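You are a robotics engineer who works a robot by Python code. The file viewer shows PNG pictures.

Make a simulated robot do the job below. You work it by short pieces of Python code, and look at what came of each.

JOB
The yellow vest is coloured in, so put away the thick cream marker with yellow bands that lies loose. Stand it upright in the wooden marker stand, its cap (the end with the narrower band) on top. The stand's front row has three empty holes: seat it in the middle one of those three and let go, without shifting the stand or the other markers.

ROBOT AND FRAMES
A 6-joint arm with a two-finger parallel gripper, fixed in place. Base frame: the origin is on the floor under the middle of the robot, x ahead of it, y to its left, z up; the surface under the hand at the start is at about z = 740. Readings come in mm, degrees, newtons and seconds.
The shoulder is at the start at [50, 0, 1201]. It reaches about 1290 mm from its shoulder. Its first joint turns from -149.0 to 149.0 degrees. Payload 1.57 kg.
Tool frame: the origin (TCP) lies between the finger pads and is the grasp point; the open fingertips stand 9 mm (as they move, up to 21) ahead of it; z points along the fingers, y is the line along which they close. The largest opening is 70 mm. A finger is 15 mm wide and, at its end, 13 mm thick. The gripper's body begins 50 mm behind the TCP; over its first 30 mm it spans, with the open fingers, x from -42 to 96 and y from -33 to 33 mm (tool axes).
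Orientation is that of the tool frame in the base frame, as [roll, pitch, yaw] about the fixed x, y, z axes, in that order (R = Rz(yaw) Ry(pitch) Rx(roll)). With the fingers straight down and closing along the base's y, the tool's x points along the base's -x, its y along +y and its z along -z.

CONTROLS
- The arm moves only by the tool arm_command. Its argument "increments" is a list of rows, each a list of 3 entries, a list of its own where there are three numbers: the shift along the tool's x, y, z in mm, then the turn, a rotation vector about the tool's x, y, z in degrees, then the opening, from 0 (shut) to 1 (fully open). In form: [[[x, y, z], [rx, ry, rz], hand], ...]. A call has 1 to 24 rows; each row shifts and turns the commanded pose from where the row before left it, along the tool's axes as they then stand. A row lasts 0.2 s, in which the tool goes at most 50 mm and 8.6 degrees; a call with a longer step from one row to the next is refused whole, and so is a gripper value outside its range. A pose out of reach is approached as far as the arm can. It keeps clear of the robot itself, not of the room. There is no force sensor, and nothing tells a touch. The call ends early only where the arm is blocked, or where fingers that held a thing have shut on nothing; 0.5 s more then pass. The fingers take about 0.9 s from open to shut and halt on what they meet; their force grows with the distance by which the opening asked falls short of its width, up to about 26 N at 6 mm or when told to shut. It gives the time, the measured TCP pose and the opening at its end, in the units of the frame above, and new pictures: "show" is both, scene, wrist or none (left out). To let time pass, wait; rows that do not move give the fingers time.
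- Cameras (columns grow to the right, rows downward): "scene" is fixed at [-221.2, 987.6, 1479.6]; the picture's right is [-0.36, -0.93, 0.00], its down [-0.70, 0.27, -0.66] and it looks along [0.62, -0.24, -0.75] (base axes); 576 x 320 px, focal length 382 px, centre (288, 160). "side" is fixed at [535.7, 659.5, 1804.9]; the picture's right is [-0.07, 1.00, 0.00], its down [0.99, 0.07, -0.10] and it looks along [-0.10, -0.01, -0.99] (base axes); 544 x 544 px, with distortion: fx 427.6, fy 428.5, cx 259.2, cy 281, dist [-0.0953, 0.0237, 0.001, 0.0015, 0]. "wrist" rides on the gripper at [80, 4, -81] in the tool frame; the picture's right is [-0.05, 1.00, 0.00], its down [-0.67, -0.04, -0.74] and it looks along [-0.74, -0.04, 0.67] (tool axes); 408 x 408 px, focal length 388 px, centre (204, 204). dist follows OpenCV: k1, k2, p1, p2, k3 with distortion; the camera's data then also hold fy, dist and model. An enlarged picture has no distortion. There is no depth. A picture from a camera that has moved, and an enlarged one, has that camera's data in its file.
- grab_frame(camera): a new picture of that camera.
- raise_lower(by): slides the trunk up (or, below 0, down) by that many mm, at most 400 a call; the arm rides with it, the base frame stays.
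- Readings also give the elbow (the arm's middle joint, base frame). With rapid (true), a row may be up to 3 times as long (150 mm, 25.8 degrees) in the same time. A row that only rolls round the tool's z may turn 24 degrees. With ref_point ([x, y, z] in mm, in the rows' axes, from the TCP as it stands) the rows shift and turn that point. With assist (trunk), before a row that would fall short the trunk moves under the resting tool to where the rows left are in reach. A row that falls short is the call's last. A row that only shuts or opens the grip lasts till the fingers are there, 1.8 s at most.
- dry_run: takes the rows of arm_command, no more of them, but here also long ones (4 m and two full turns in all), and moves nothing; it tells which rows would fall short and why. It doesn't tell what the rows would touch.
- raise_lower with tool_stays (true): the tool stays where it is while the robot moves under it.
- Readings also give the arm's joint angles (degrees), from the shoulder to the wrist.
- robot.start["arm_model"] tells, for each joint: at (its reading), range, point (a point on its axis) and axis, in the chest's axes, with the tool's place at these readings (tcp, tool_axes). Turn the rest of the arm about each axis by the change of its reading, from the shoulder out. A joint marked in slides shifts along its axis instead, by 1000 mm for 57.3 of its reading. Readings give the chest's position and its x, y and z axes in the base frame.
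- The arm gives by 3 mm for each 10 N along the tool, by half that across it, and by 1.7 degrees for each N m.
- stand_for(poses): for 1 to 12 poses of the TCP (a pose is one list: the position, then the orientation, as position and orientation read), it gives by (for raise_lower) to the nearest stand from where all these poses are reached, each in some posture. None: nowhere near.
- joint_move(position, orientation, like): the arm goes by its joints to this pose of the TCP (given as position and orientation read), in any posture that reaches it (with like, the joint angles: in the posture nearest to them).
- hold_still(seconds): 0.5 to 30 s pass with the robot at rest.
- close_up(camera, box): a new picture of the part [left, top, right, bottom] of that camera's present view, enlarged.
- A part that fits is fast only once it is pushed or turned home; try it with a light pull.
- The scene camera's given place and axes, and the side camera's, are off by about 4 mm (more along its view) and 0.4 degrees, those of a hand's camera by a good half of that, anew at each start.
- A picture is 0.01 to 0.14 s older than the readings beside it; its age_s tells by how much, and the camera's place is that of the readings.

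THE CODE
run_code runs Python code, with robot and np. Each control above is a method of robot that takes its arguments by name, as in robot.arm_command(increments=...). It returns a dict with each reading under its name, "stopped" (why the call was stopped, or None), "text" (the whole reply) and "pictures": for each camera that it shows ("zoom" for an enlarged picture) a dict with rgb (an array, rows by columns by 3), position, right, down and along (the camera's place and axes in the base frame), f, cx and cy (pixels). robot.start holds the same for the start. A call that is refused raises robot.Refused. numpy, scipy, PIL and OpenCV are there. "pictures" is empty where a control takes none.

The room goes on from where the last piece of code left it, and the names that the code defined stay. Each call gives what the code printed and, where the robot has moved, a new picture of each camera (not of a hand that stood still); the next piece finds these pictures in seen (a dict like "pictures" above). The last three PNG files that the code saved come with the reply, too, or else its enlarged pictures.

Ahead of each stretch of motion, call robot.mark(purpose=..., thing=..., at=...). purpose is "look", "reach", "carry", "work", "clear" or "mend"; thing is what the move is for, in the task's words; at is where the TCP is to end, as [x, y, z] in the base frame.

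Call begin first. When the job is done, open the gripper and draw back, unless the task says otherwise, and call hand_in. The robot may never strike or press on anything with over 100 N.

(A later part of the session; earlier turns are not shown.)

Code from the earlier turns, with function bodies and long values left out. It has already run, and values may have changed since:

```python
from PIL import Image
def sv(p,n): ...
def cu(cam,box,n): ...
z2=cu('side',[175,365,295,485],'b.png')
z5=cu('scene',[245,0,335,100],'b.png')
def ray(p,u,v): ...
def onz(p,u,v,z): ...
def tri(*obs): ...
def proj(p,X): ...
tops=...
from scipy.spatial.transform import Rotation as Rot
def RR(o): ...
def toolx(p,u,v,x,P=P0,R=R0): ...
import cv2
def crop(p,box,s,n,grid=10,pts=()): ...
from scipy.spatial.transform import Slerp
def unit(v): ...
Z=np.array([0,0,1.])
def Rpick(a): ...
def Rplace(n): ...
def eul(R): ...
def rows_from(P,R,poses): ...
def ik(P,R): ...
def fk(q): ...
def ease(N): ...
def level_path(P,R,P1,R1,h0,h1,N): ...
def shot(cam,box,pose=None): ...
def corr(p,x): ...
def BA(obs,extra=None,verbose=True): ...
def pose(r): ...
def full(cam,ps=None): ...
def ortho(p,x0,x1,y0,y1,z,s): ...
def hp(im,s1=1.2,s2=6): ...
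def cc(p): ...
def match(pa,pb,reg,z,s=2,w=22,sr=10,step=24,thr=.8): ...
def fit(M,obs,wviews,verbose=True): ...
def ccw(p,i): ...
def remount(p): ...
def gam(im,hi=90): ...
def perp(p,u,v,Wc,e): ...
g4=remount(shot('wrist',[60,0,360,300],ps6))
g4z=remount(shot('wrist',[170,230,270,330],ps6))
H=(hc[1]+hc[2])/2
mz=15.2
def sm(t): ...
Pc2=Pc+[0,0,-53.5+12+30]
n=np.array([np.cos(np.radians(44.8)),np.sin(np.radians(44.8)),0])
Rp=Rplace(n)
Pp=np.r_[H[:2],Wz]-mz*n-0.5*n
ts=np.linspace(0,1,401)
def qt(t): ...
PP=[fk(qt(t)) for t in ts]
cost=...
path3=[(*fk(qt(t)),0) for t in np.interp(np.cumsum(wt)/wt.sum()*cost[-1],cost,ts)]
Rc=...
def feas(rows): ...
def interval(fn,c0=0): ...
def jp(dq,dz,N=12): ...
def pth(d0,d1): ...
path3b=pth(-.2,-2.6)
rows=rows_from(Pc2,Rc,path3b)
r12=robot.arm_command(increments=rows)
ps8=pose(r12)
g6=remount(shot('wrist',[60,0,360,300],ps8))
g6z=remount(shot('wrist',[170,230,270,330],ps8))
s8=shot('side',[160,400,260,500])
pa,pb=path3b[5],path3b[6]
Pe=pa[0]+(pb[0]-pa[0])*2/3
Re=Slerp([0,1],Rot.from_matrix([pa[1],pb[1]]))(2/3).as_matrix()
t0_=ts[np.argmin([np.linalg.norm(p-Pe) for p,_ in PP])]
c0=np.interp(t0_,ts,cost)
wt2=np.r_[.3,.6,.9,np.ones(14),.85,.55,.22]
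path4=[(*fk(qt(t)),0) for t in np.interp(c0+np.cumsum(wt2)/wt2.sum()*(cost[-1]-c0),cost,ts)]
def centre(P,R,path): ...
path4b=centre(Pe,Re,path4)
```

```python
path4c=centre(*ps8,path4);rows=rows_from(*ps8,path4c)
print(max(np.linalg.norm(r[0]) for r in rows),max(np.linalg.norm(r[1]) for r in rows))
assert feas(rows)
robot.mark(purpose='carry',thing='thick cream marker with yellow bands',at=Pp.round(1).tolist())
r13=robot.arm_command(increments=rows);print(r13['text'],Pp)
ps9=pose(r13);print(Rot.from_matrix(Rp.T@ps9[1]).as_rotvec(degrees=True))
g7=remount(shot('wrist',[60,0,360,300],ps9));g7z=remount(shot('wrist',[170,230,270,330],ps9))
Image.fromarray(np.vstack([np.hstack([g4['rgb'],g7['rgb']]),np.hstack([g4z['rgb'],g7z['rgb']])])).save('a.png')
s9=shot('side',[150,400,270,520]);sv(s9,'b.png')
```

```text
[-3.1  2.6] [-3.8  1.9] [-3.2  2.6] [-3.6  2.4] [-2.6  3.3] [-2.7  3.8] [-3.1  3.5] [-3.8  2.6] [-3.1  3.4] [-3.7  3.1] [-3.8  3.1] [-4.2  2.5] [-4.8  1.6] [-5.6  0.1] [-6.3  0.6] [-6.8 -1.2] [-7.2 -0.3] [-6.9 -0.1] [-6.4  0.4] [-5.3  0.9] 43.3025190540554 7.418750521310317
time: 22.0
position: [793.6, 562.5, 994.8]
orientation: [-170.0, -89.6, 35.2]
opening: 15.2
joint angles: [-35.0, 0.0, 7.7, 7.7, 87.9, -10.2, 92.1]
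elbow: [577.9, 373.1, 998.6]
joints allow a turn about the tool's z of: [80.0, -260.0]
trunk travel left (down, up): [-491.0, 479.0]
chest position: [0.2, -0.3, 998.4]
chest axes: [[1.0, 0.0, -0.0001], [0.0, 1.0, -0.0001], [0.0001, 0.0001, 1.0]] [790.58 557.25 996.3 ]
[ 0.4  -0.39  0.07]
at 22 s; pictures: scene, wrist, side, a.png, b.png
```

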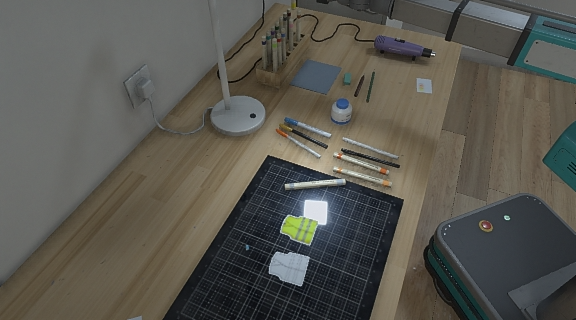

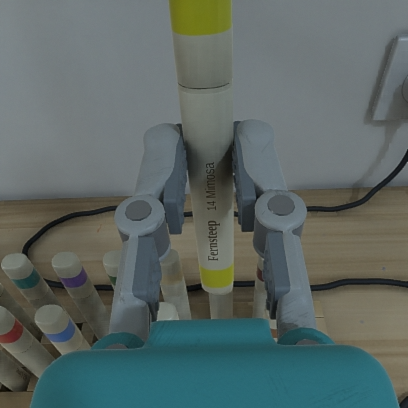

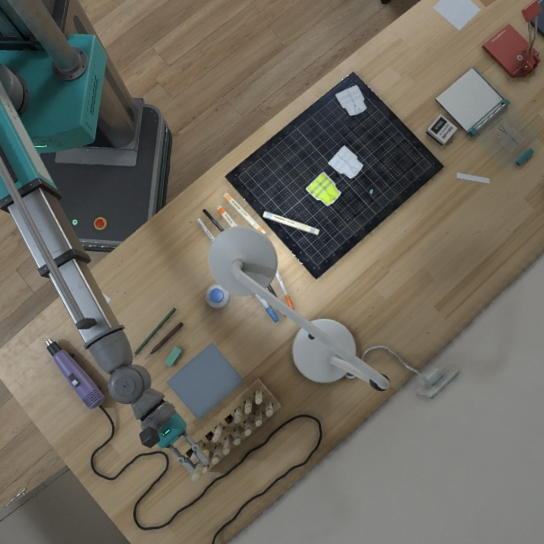

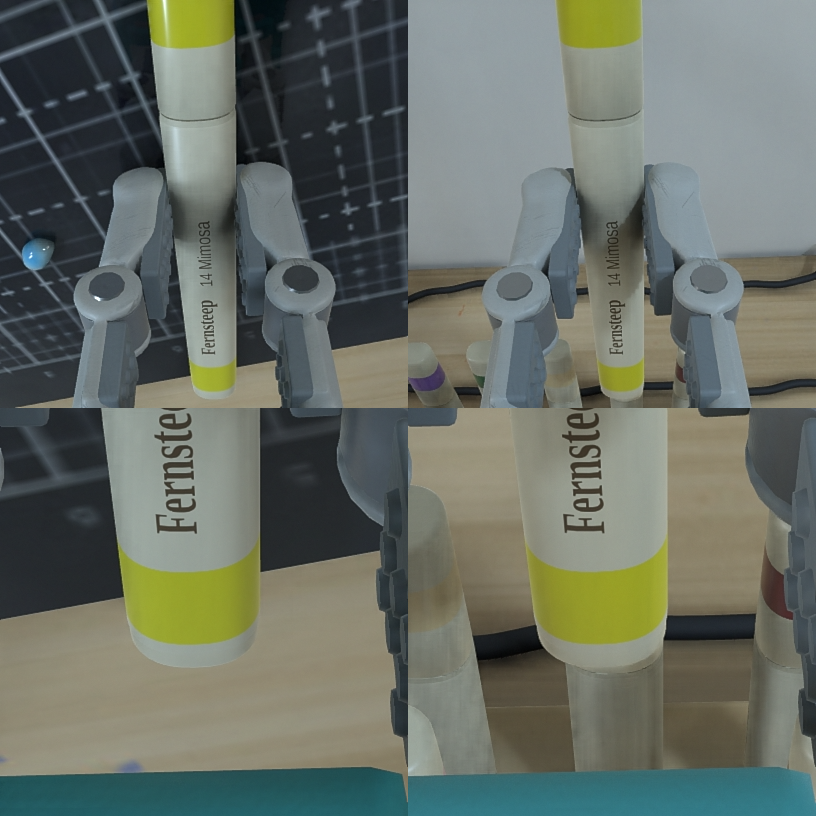

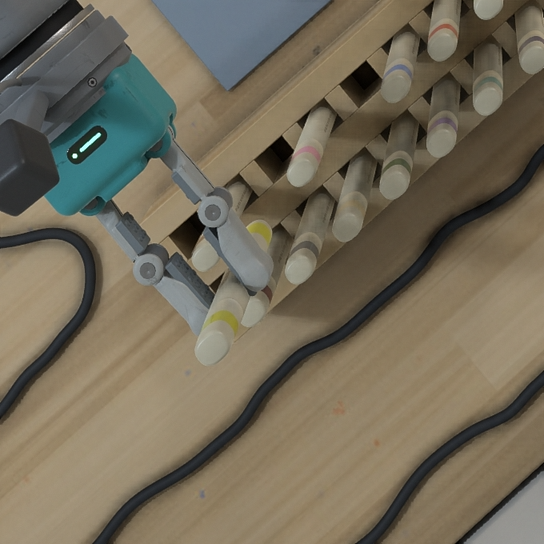

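```python
w9=[remount(shot('wrist',b,ps9)) for b in ([0,230,178,408],[230,230,408,408])];sc9=shot('scene',[260,0,330,60])
robot.mark(purpose='carry',thing='thick cream marker with yellow bands',at=[791,557.6,909])
r14=robot.raise_lower(by=-87);print(r14['text'])
ps10=pose(r14);print(Rot.from_matrix(Rp.T@ps10[1]).as_rotvec(degrees=True))
g8=remount(shot('wrist',[150,210,290,350],ps10));s10=shot('side',[165,415,245,495]);sc10=shot('scene',[260,0,330,60])
W10=remount(full('wrist',ps10))
crop(g8,(0,0,408,408),2.2,'a.png');crop(s10,(100,50,450,480),2.4,'b.png');crop(sc10,(200,0,450,320),3,'c.png')
```

```text
time: 23.5
position: [793.5, 563.1, 909.5]
orientation: [175.2, -89.8, 50.0]
opening: 15.2
joint angles: [-35.1, 0.0, 7.7, 7.7, 88.5, -10.1, 91.5]
elbow: [579.2, 373.9, 911.0]
trunk travel left (down, up): [-404.0, 566.0]
chest position: [-0.9, 0.7, 909.7]
chest axes: [[1.0, 0.0, -0.0001], [0.0, 1.0, -0.0001], [0.0001, 0.0001, 1.0]]
[ 0.4  -0.2  -0.02]
at 23 s; pictures: scene, wrist, side, a.png, b.png, c.png
```

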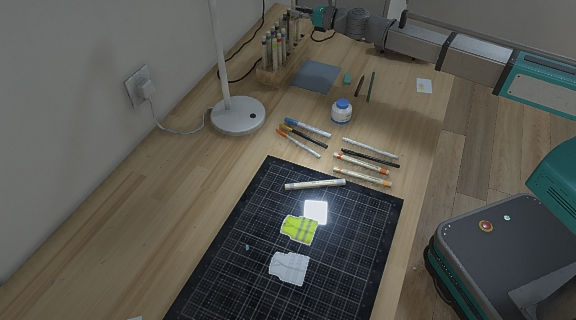

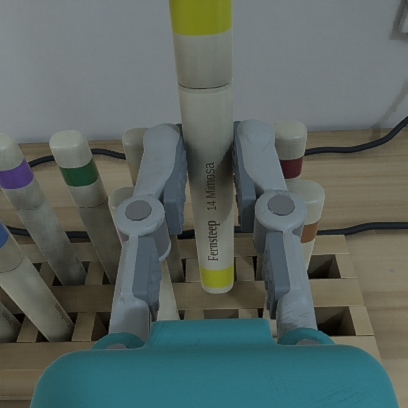

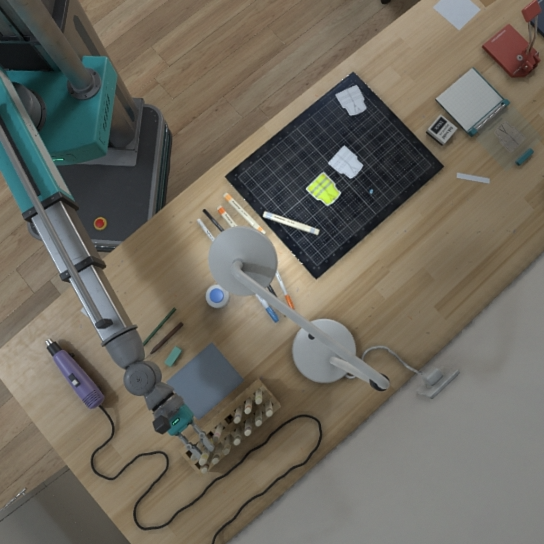

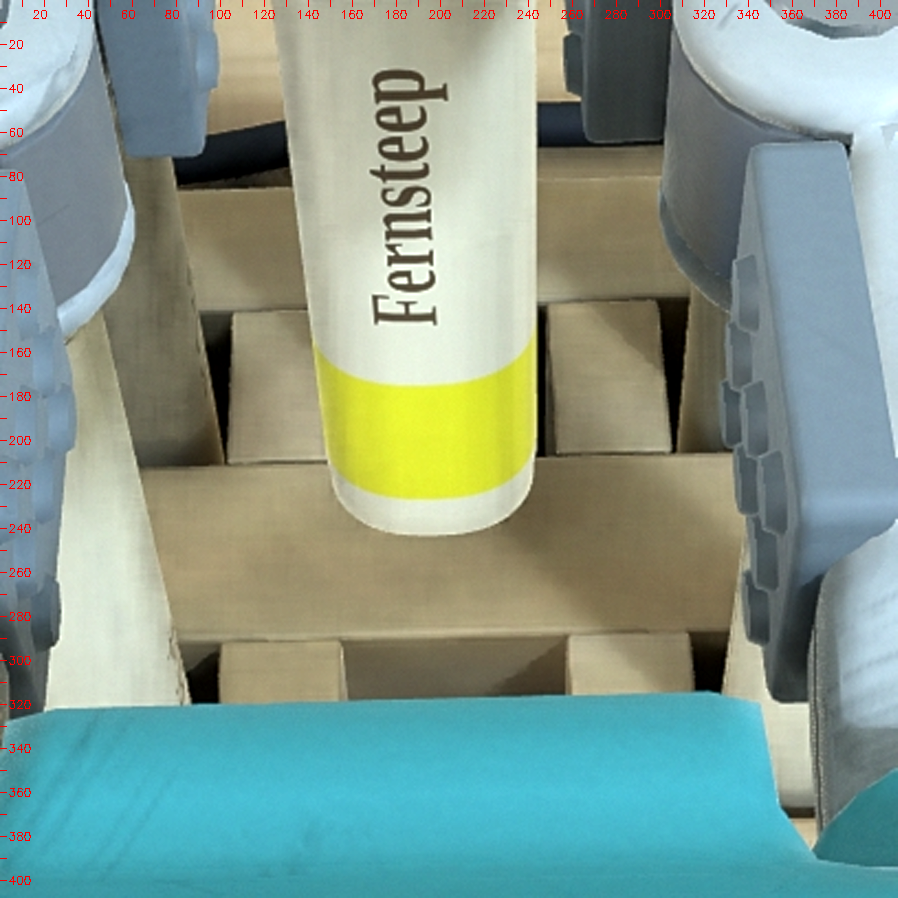

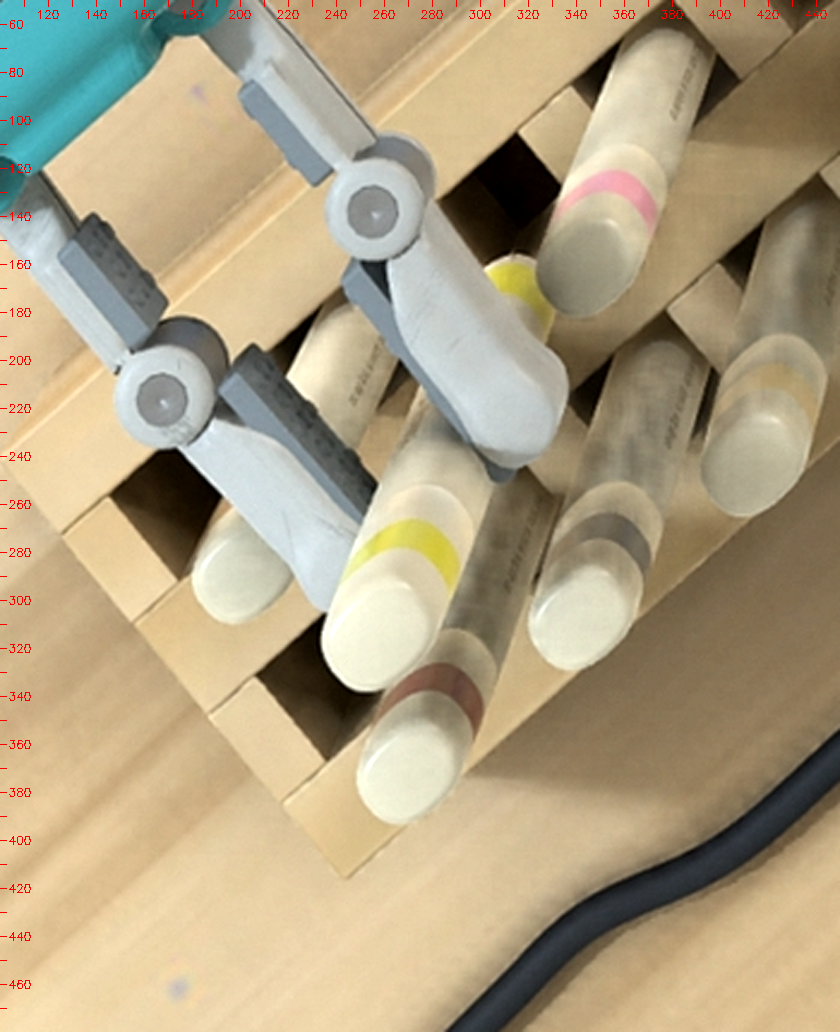

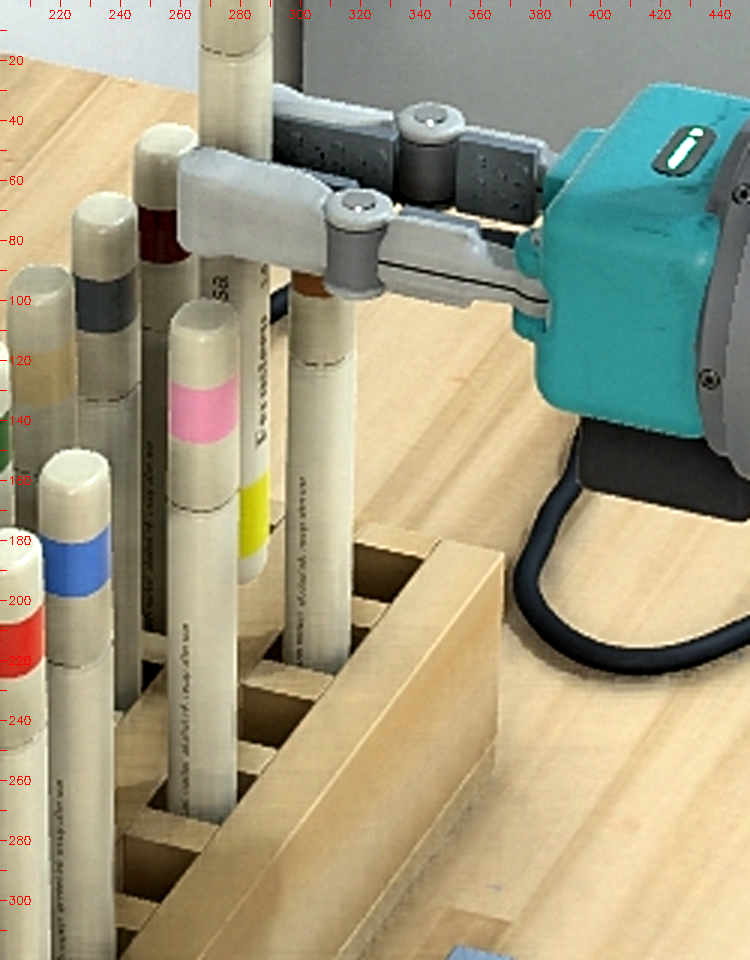

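```python
l=np.cross(Z,n)
def nl(v): return np.array([v@n,v@l,v[2]])
P,R=ps10;q=cc(g8)
for zt_ in(790,791.7,793.5):
    e=[onz(q,*uv,zt_) for uv in((100,292.5),(155,291.5),(257,288.5),(312.5,287.5))];eb=[onz(q,*uv,zt_) for uv in((104,210.5),(252,206.5))]
    Hc=(e[1]+e[2])/2-8*n
    print(zt_,'pitch',np.linalg.norm(e[0]-e[2]).round(2),np.linalg.norm(e[1]-e[3]).round(2),np.linalg.norm(eb[0]-eb[1]).round(2),'dir',nl(e[0]-e[3]),'hole',Hc,nl(Hc-P))
def toolz(p,u,v,z):
    P,R=p['pose'];o,d=ray(cc(p),u,v);o=R.T@(o-P);d=R.T@d;return o+d*(z-o[2])/d[2]
A,B=toolz(g8,148.5,211,mz),toolz(g8,243.5,207,mz);print('band',(A+B)/2,np.linalg.norm(A-B),'front',toolz(g8,197,226.5,mz-6.2),toolz(g8,198,243,mz-5.7))
A,B=toolz(g8,129.5,40,mz),toolz(g8,242.5,36,mz);print('mid',(A+B)/2,np.linalg.norm(A-B))
A,B=toolz(g8,148.5,211,mz),toolz(g8,243.5,207,mz)
bt=np.array([-85,((A+B)/2)[1],mz]);print('bottom',P+R@bt,nl(R@bt))
qs=cc(s10)
top=onz(qs,257,316,909.3+63);print('side top',nl(top-H))
pv=(onz(qs,167,216.5,909.3+8)+onz(qs,255,137.5,909.3+8))/2;print('side pivots',nl(pv-H), 'marker from pivots',nl(pv-H+n*(15.9+15.2)))
print('pink',nl(onz(qs,345,161,893.5)-H),'brown',nl(onz(qs,201,289.5,893.5)-H))
print('reading',nl(P+R@[0,0,mz]-H))
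```

```text
790 pitch 30.11 30.08 29.94 dir [-0.17 40.67  0.  ] hole [802.03 568.83 790.  ] [  10.09   -1.94 -119.5 ]
791.7 pitch 29.86 29.83 29.68 dir [-0.17 40.33  0.  ] hole [801.44 568.22 791.7 ] [   9.24   -1.96 -117.8 ]
793.5 pitch 29.59 29.56 29.42 dir [-0.17 39.96  0.  ] hole [800.82 567.58 793.5 ] [   8.35   -1.98 -116.  ]
band [-83.74   1.05  15.2 ] 15.789558335320441 front [-78.58   1.22   9.  ] [-84.8    1.22   9.5 ]
mid [-38.59   0.96  15.2 ] 15.40487745107544
bottom [804.76 572.92 824.45] [ 14.91  -0.97 -85.05]
side top [  5.82   1.56 180.6 ]
side pivots [-27.14   1.01 125.6 ] marker from pivots [  3.96   1.01 125.6 ]
pink [ -0.26  29.98 101.8 ] brown [  0.04 -30.5  101.8 ]
reading [  5.69   2.21 117.75]
at 23 s; pictures: none, as the robot has not moved
```

```python
dv=R.T@(-5.4*n-1.25*l);rows=[[(dv/2).tolist(),[0,0,0],0]]*2
print(interval(lambda d:[[((dv+[d,0,0])/2).tolist(),[0,0,0],0]]*2))
assert feas(rows)
robot.mark(purpose='carry',thing='thick cream marker with yellow bands',at=[790.6,558.4,884])
r15=robot.arm_command(increments=rows);print(r15['text']);ps11=pose(r15);print(nl(ps11[0]-ps10[0]),Rot.from_matrix(Rp.T@ps11[1]).as_rotvec(degrees=True))
g9=remount(shot('wrist',[150,210,290,350],ps11));s11=shot('side',[165,415,245,495]);W11=remount(full('wrist',ps11))
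crop(g9,(0,0,408,408),2.2,'a.png');crop(s11,(100,50,450,480),2.4,'b.png')
def shift(a,b,box,sr=40):
    l_,t,r,bb=box;A=hp(a['rgb'])[t:bb,l_:r];B=np.pad(hp(b['rgb']),sr)[t:bb+2*sr,l_:r+2*sr]
    m=cv2.matchTemplate(B,A,cv2.TM_CCOEFF_NORMED);j,i=np.unravel_index(m.argmax(),m.shape)
    di=.5*(m[j,i-1]-m[j,i+1])/(m[j,i-1]-2*m[j,i]+m[j,i+1]);dj=.5*(m[j-1,i]-m[j+1,i])/(m[j-1,i]-2*m[j,i]+m[j+1,i])
    return np.array([i+di-sr,j+dj-sr]),m.max()
for uv in((167,216),(255,137)):
    d,sc=shift(s10,s11,(uv[0]-18,uv[1]-18,uv[0]+18,uv[1]+18));print(sc,nl(onz(qs,*(uv+d),917)-onz(qs,*uv,917)))
```

```text
[-3.6875, 3.0625]
time: 24.3
position: [790.0, 556.2, 910.1]
orientation: [179.4, -89.8, 45.9]
opening: 15.2
joint angles: [-34.9, 0.0, 7.5, 7.5, 88.8, -10.3, 91.2]
elbow: [577.8, 366.8, 908.2]
joints allow a turn about the tool's z of: [80.0, -260.0]
trunk travel left (down, up): [-404.0, 566.0]
chest position: [-0.9, 0.7, 909.8]
chest axes: [[1.0, 0.0, -0.0001], [0.0, 1.0, -0.0001], [0.0001, 0.0001, 1.0]]
[-7.35 -2.43  0.6 ] [ 0.5 -0.2 -0. ]
0.9327307 [-5.81 -0.93  0.  ]
0.9847232 [-5.81 -0.95 -0.  ]
at 24 s; pictures: scene, wrist, side, a.png, b.png
```

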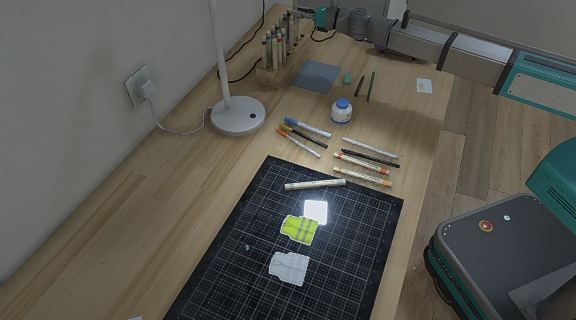

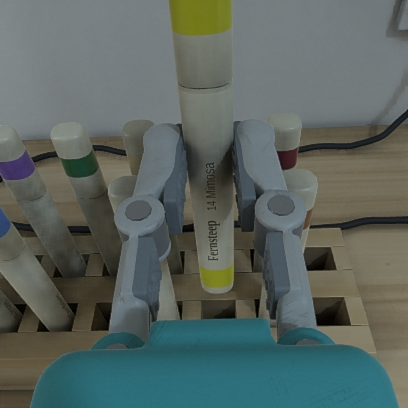

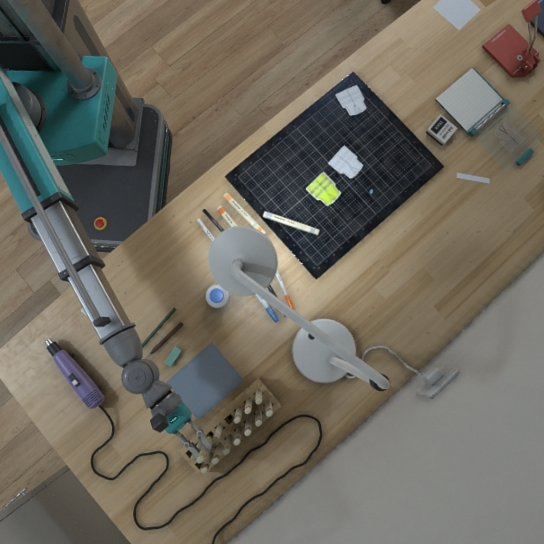

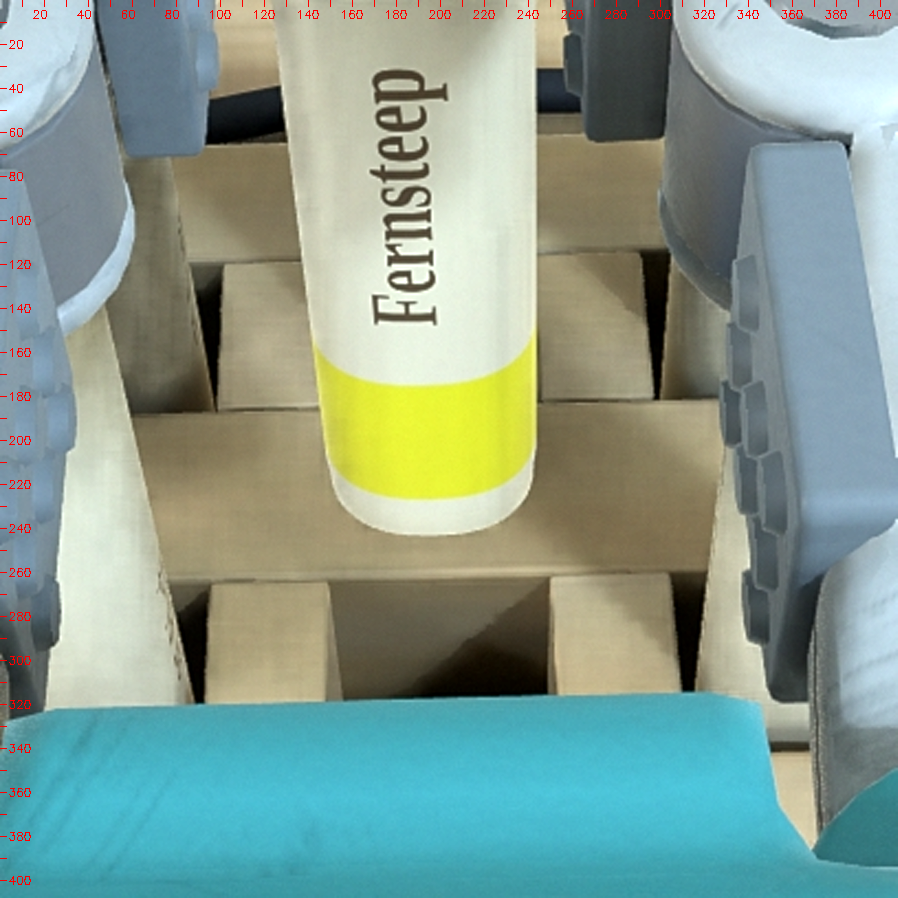

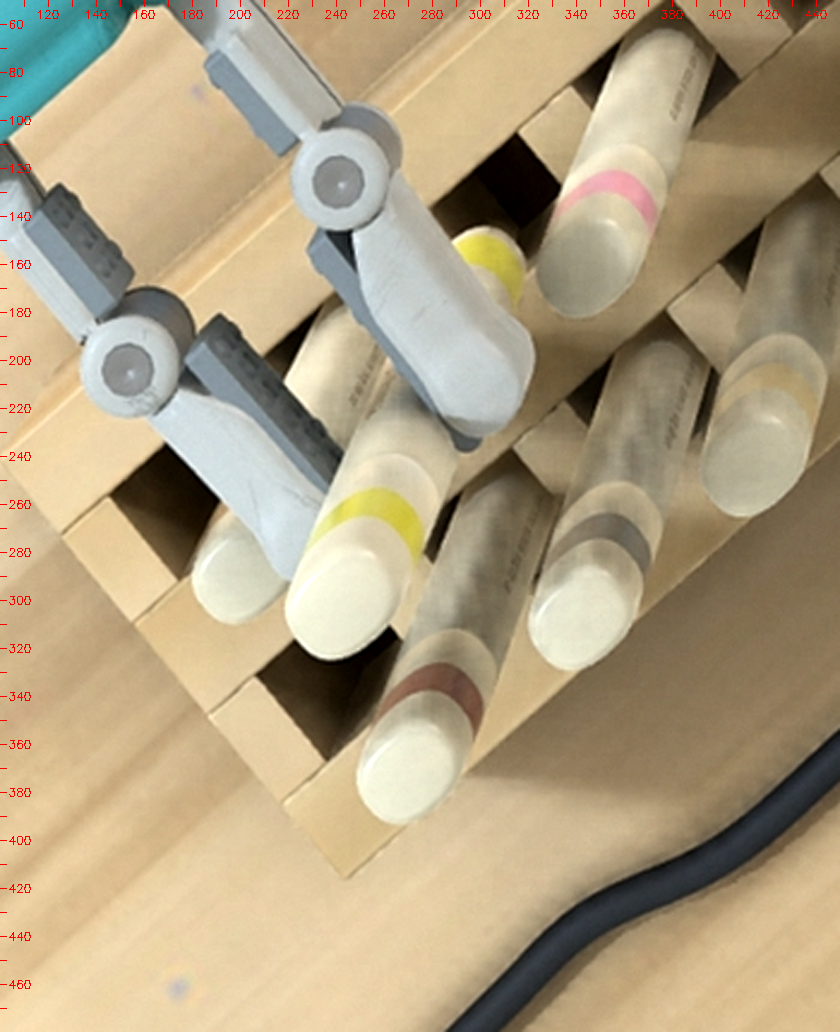

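```python
robot.mark(purpose='carry',thing='thick cream marker with yellow bands',at=[790.3,557.4,831])
r16=robot.raise_lower(by=-29.5);print(r16['text'])
ps12=(np.array([790.3,557.8,879.9]),RR(r16['orientation']))
g10=remount(shot('wrist',[150,210,290,350],ps12));s12=shot('side',[165,415,245,495]);g10b=remount(shot('wrist',[90,60,330,300],ps12))
crop(g10,(0,0,408,408),2.2,'a.png');crop(s12,(100,50,450,400),2.4,'b.png');crop(g10b,(0,0,408,408),2.2,'c.png')
```

```text
time: 25.3
position: [790.0, 556.2, 878.6]
orientation: [177.2, -89.8, 48.2]
opening: 15.2
joint angles: [-34.9, 0.0, 7.5, 7.5, 88.6, -10.3, 91.4]
elbow: [574.9, 366.8, 880.3]
trunk travel left (down, up): [-375.0, 595.0]
chest position: [0.8, -0.3, 881.1]
chest axes: [[1.0, 0.0, -0.0001], [0.0, 1.0, 0.0], [0.0001, 0.0, 1.0]]
at 25 s; pictures: scene, wrist, side, a.png, b.png, c.png
```

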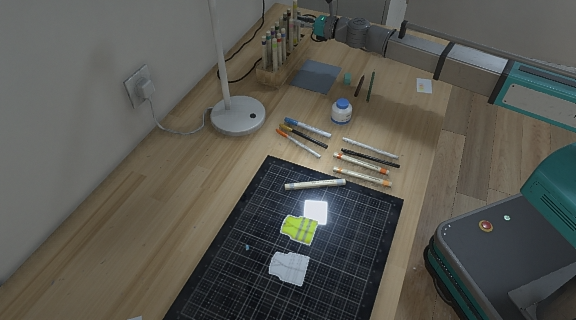

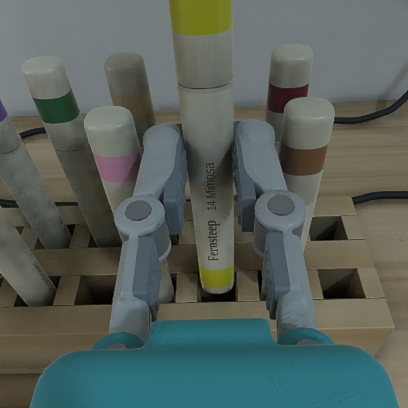

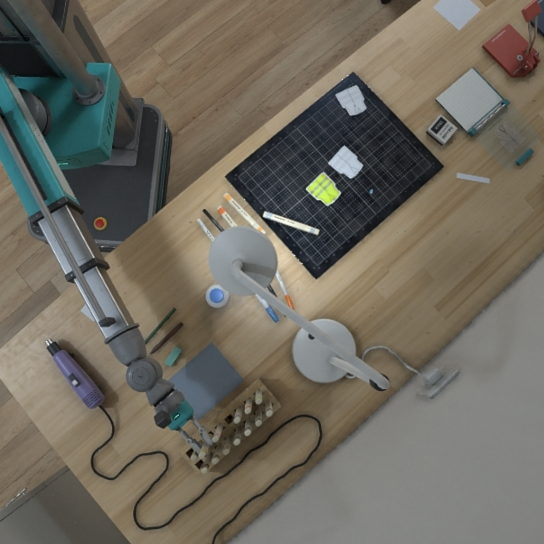

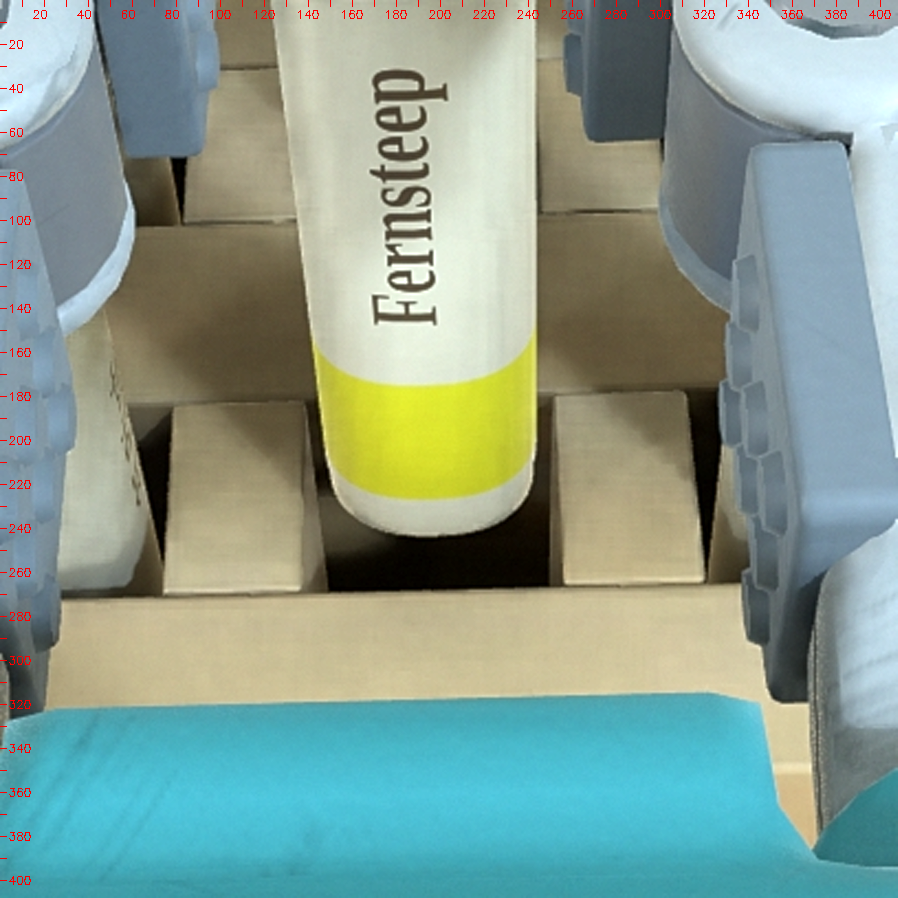

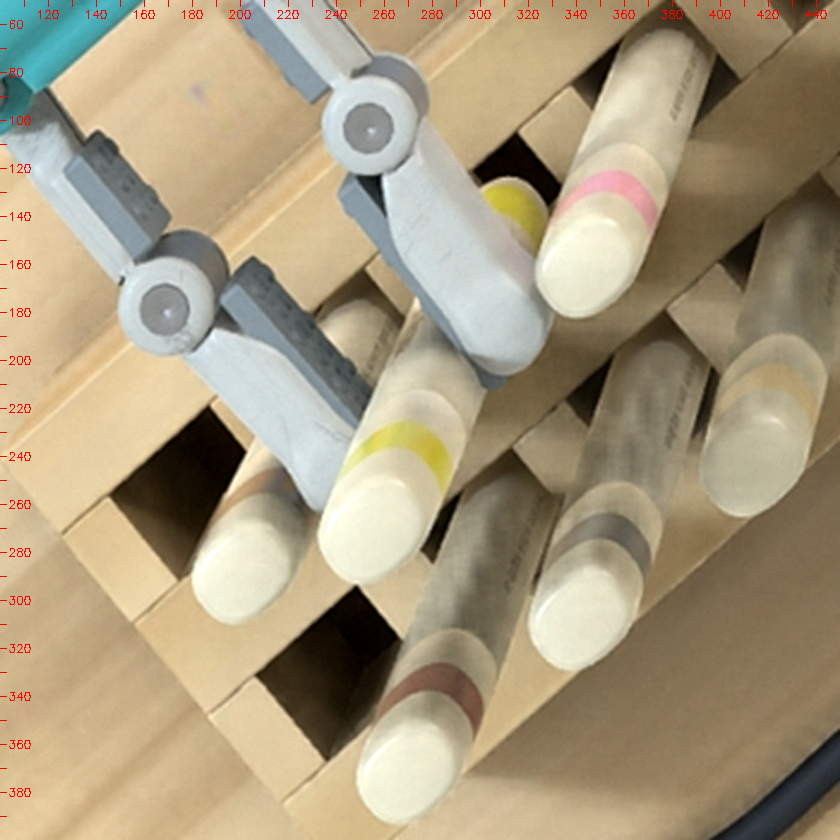

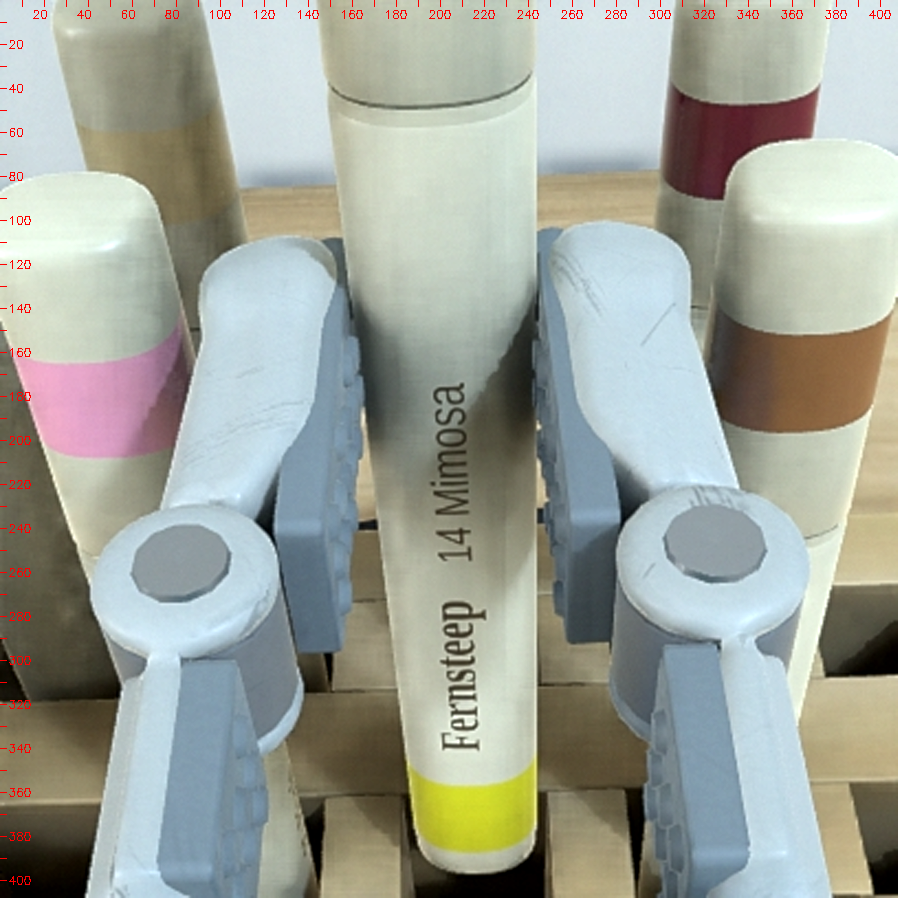

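```python
P,R=ps12;q=cc(g10)
for zt_ in(790,791,792):
    e=[onz(q,*uv,zt_) for uv in((138.5,182.5),(251,179),(137,269),(256.5,266),(75,270),(320,264.5))];Hc=np.mean(e[:4],0)
    print(zt_,np.linalg.norm(e[4]-e[3]).round(2),np.linalg.norm(e[2]-e[5]).round(2),nl(Hc-(P+R@bt)))
g11=remount(shot('wrist',[150,0,260,110],ps12));crop(g11,(0,0,408,408),2,'a.png')
def edge(p,u,v0,v1):
    col=p['rgb'][v0:v1,u-3:u+4].astype(float).mean(1);g=np.abs(np.diff(col,axis=0)).sum(1);i=g.argmax();w=g[i-1:i+2];return v0+1+(w*np.arange(i-1,i+2)).sum()/w.sum()
v1=edge(g11,192,100,170);v2=edge(g10b,362,180,215);v3=edge(g10b,48,190,225);print(v1,v2,v3)
print(toolz(g11,192,v1,9.2),toolz(g10b,362,v2,9.4),toolz(g10b,48,v3,9.2))
print('hole depth check: stand top',791,'neighbour bottoms',893.5-148.2,'tip now',(P+R@bt)[2])
```

```text
790 30.15 30.25 [ 0.88  0.21 -4.85]
791 29.97 30.08 [ 0.31  0.19 -3.85]
792 29.79 29.9 [-0.26  0.17 -2.85]
131.13131313131314 196.75090777051562 208.08308605341247
[39.51  0.74  9.2 ] [-8.54 31.02  9.4 ] [ -8.06 -29.74   9.2 ]
hole depth check: stand top 791 neighbour bottoms 745.3 tip now 794.8477015338763
at 25 s; pictures: a.png
```

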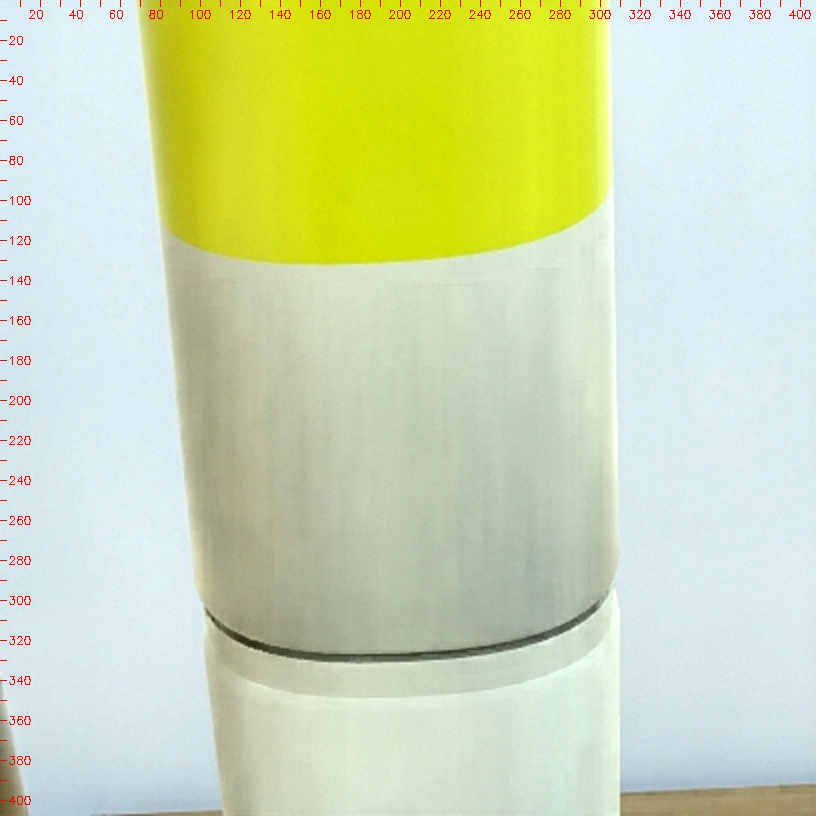

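```python
robot.mark(purpose='carry',thing='thick cream marker with yellow bands',at=[790.3,557.8,832])
r17=robot.raise_lower(by=-48);print(r17['text'])
ps13=(ps12[0]+[0,0,-48],RR(r17['orientation']));print(Rot.from_matrix(Rp.T@ps13[1]).as_rotvec(degrees=True))
g12=remount(shot('wrist',[30,0,380,350],ps13));g12b=remount(shot('wrist',[150,0,260,110],ps13));s13=shot('side',[165,415,245,495])
print(edge(g12b,192,100,170))
crop(g12,(0,0,408,408),2.2,'a.png');crop(s13,(100,20,450,400),2.4,'b.png')
for uv in((345,161),(201,289)):print(shift(s10,s13,(uv[0]-16,uv[1]-5,uv[0]+25,uv[1]+25),10))
```

```text
time: 26.4
position: [789.3, 558.0, 831.9]
orientation: [178.6, -89.8, 46.5]
opening: 15.2
joint angles: [-34.9, 0.0, 7.5, 7.5, 88.8, -10.3, 91.2]
elbow: [578.9, 368.6, 831.1]
trunk travel left (down, up): [-327.0, 643.0]
chest position: [-0.3, -0.2, 833.0]
chest axes: [[1.0, 0.0, 0.0], [0.0, 1.0, 0.0], [0.0, 0.0, 1.0]]
[ 0.3  -0.2  -0.01]
130.88760139049828
(array([-9.88, -9.59]), np.float32(0.24721046))
(array([ 0.66, -0.34]), np.float32(0.8582248))
at 26 s; pictures: scene, wrist, side, a.png, b.png
```

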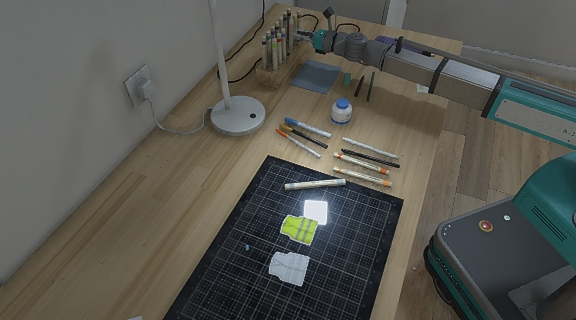

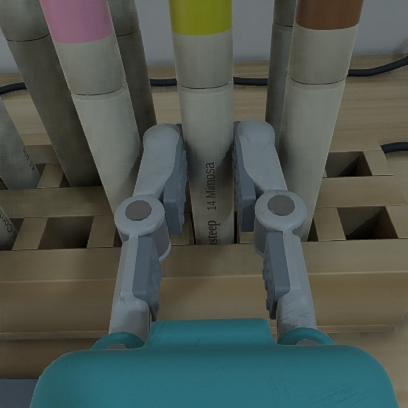

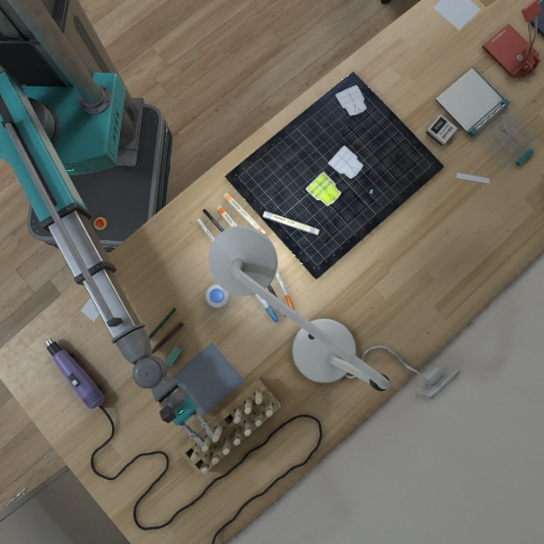

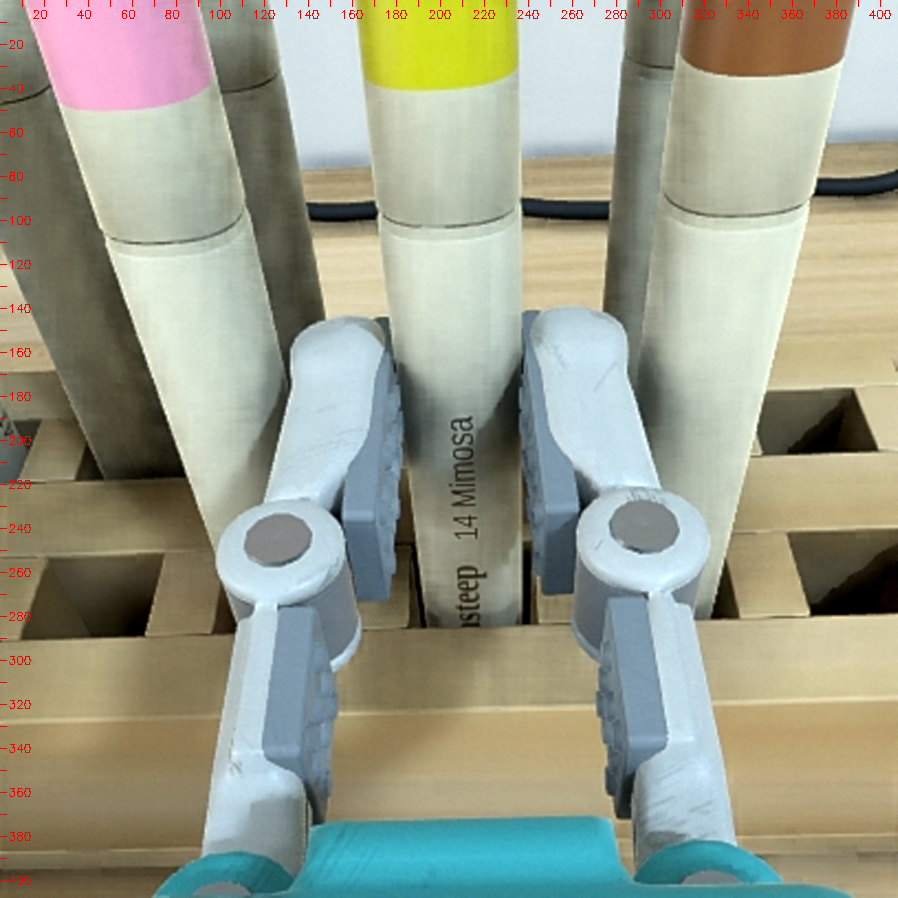

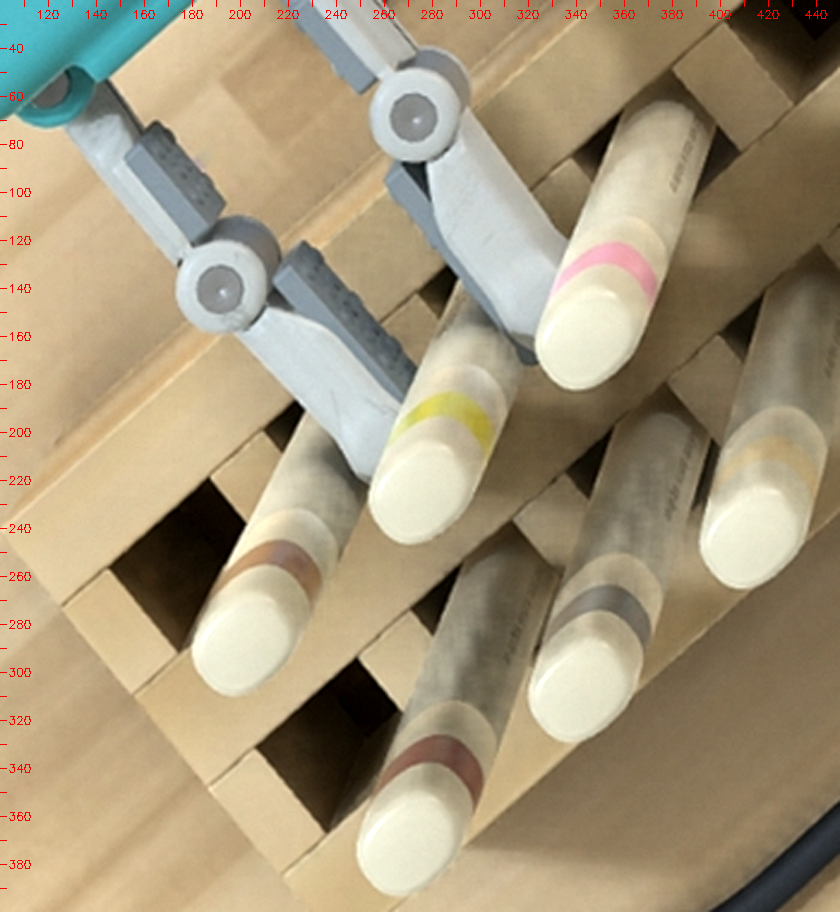

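```python
robot.mark(purpose='clear',thing='thick cream marker with yellow bands',at=(ps13[0]-80*n).round(1).tolist())
r18=robot.arm_command(increments=[[[0,0,0],[0,0,0],0.262]]);print(r18['text'])
g13=remount(shot('wrist',[30,0,380,350],ps13));crop(g13,(0,0,408,408),2.2,'a.png')
R=RR(r18['orientation']);bk=R.T@(-n)
rows=[[(bk*s).tolist(),[0,0,0],0.262] for s in(3,6,10,16,20,17,8)]
print(interval(lambda d:[[(bk*s+[d*s/80,0,0]).tolist(),[0,0,0],0.262] for s in(3,6,10,16,20,17,8)]))
```

```text
time: 27.0
position: [789.3, 558.1, 831.7]
orientation: [175.8, -89.7, 48.9]
opening: 18.1
joint angles: [-35.0, 0.0, 7.5, 7.5, 88.5, -9.7, 91.4]
elbow: [576.8, 369.0, 831.7]
joints allow a turn about the tool's z of: [80.0, -260.0]
trunk travel left (down, up): [-327.0, 643.0]
chest position: [-0.2, -0.2, 833.1]
chest axes: [[1.0, 0.0, -0.0001], [0.0, 1.0, 0.0], [0.0001, 0.0, 1.0]]
[-2.4375, 3.9375]
at 27 s; pictures: scene, wrist, side, a.png
```

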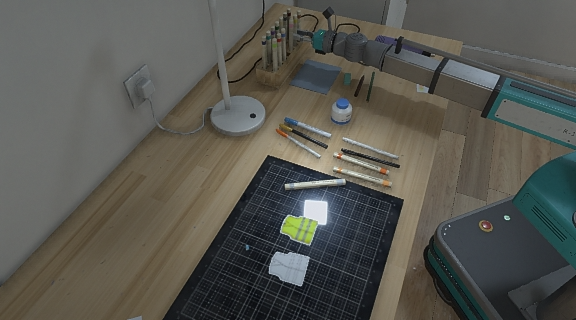

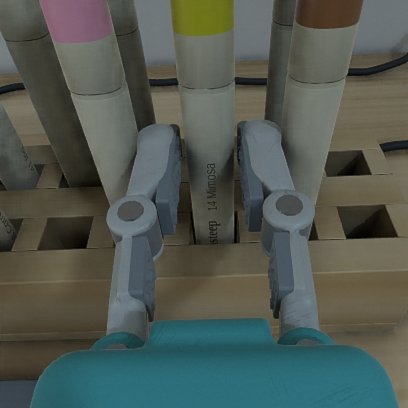

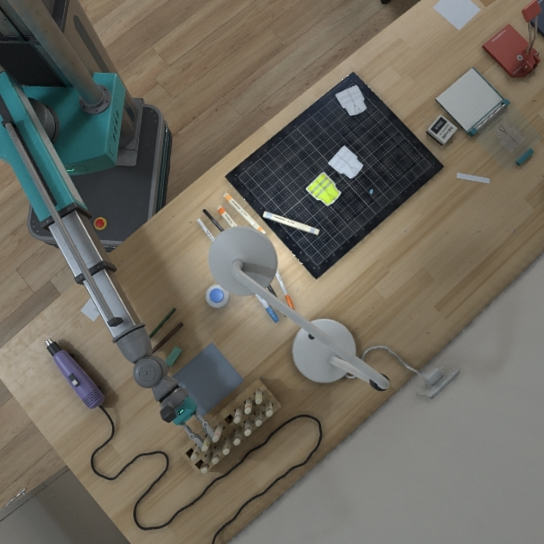

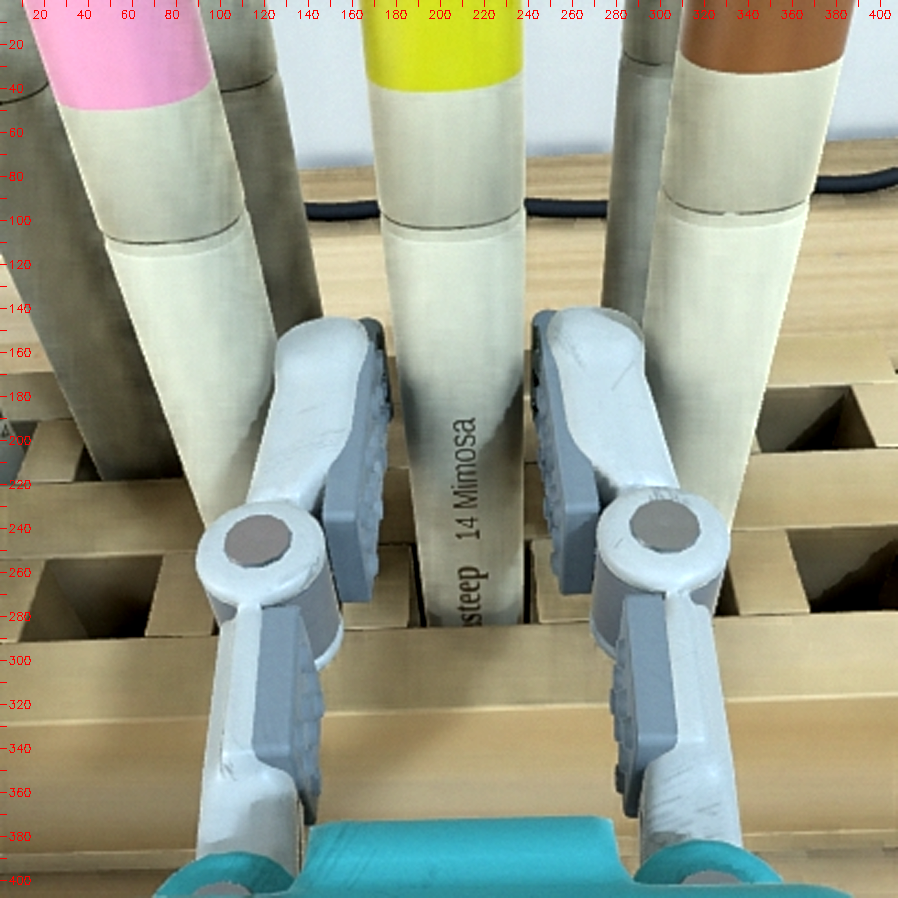

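```python
rows=[[(bk*s+[0.7*s/90,0,0]).tolist(),[0,0,0],h] for s,h in zip((3,6,10,16,20,18,12,5),(.262,.262,.262,.262,.262,.5,.75,1))]
assert feas(rows)
robot.mark(purpose='clear',thing='thick cream marker with yellow bands',at=(ps13[0]-90*n).round(1).tolist())
r19=robot.arm_command(increments=rows);print(r19['text'])
e1=shot('side',[175,365,295,485]);e2=shot('scene',[245,0,335,100])
Image.fromarray(np.hstack([z2['rgb'],e1['rgb']])).save('a.png');Image.fromarray(cv2.resize(np.hstack([z5['rgb'][:,140:420],e2['rgb'][:,140:420]]),None,fx=2,fy=2,interpolation=cv2.INTER_CUBIC)).save('b.png')
for k,(uv,_) in list(tops.items())+[('standR',((385,80),0)),('standL',((55,400),0))]:print(k,shift(z2,e1,(uv[0]-22,uv[1]-22,uv[0]+22,uv[1]+22),8))
```

```text
time: 29.4
position: [728.0, 492.8, 830.8]
orientation: [-58.3, -89.8, -76.5]
opening: 69.9
joint angles: [-33.5, 0.0, 5.0, 5.0, 90.5, -11.6, 89.7]
elbow: [512.8, 304.4, 828.9]
joints allow a turn about the tool's z of: [80.0, -260.0]
trunk travel left (down, up): [-327.0, 643.0]
chest position: [0.1, 0.6, 830.0]
chest axes: [[1.0, 0.0, -0.0001], [0.0, 1.0, -0.0001], [0.0001, 0.0001, 1.0]]
lime (array([0.  , 0.01]), np.float32(0.99952585))
red (array([-0.01, -0.01]), np.float32(0.9996638))
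blue (array([0.  , 0.01]), np.float32(0.999319))
pink (array([0.44, 0.21]), np.float32(0.84066623))
brown (array([0.02, 0.02]), np.float32(0.99597496))
navy (array([0.01, 0.01]), np.float32(0.99958724))
teal (array([ 0., -0.]), np.float32(0.999659))
dred (array([-0.03,  0.1 ]), np.float32(0.9947644))
standR (array([-0.01, -0.01]), np.float32(0.9988773))
standL (array([ 0.  , -0.05]), np.float32(0.99611735))
at 29 s; pictures: scene, wrist, side, a.png, b.png
```

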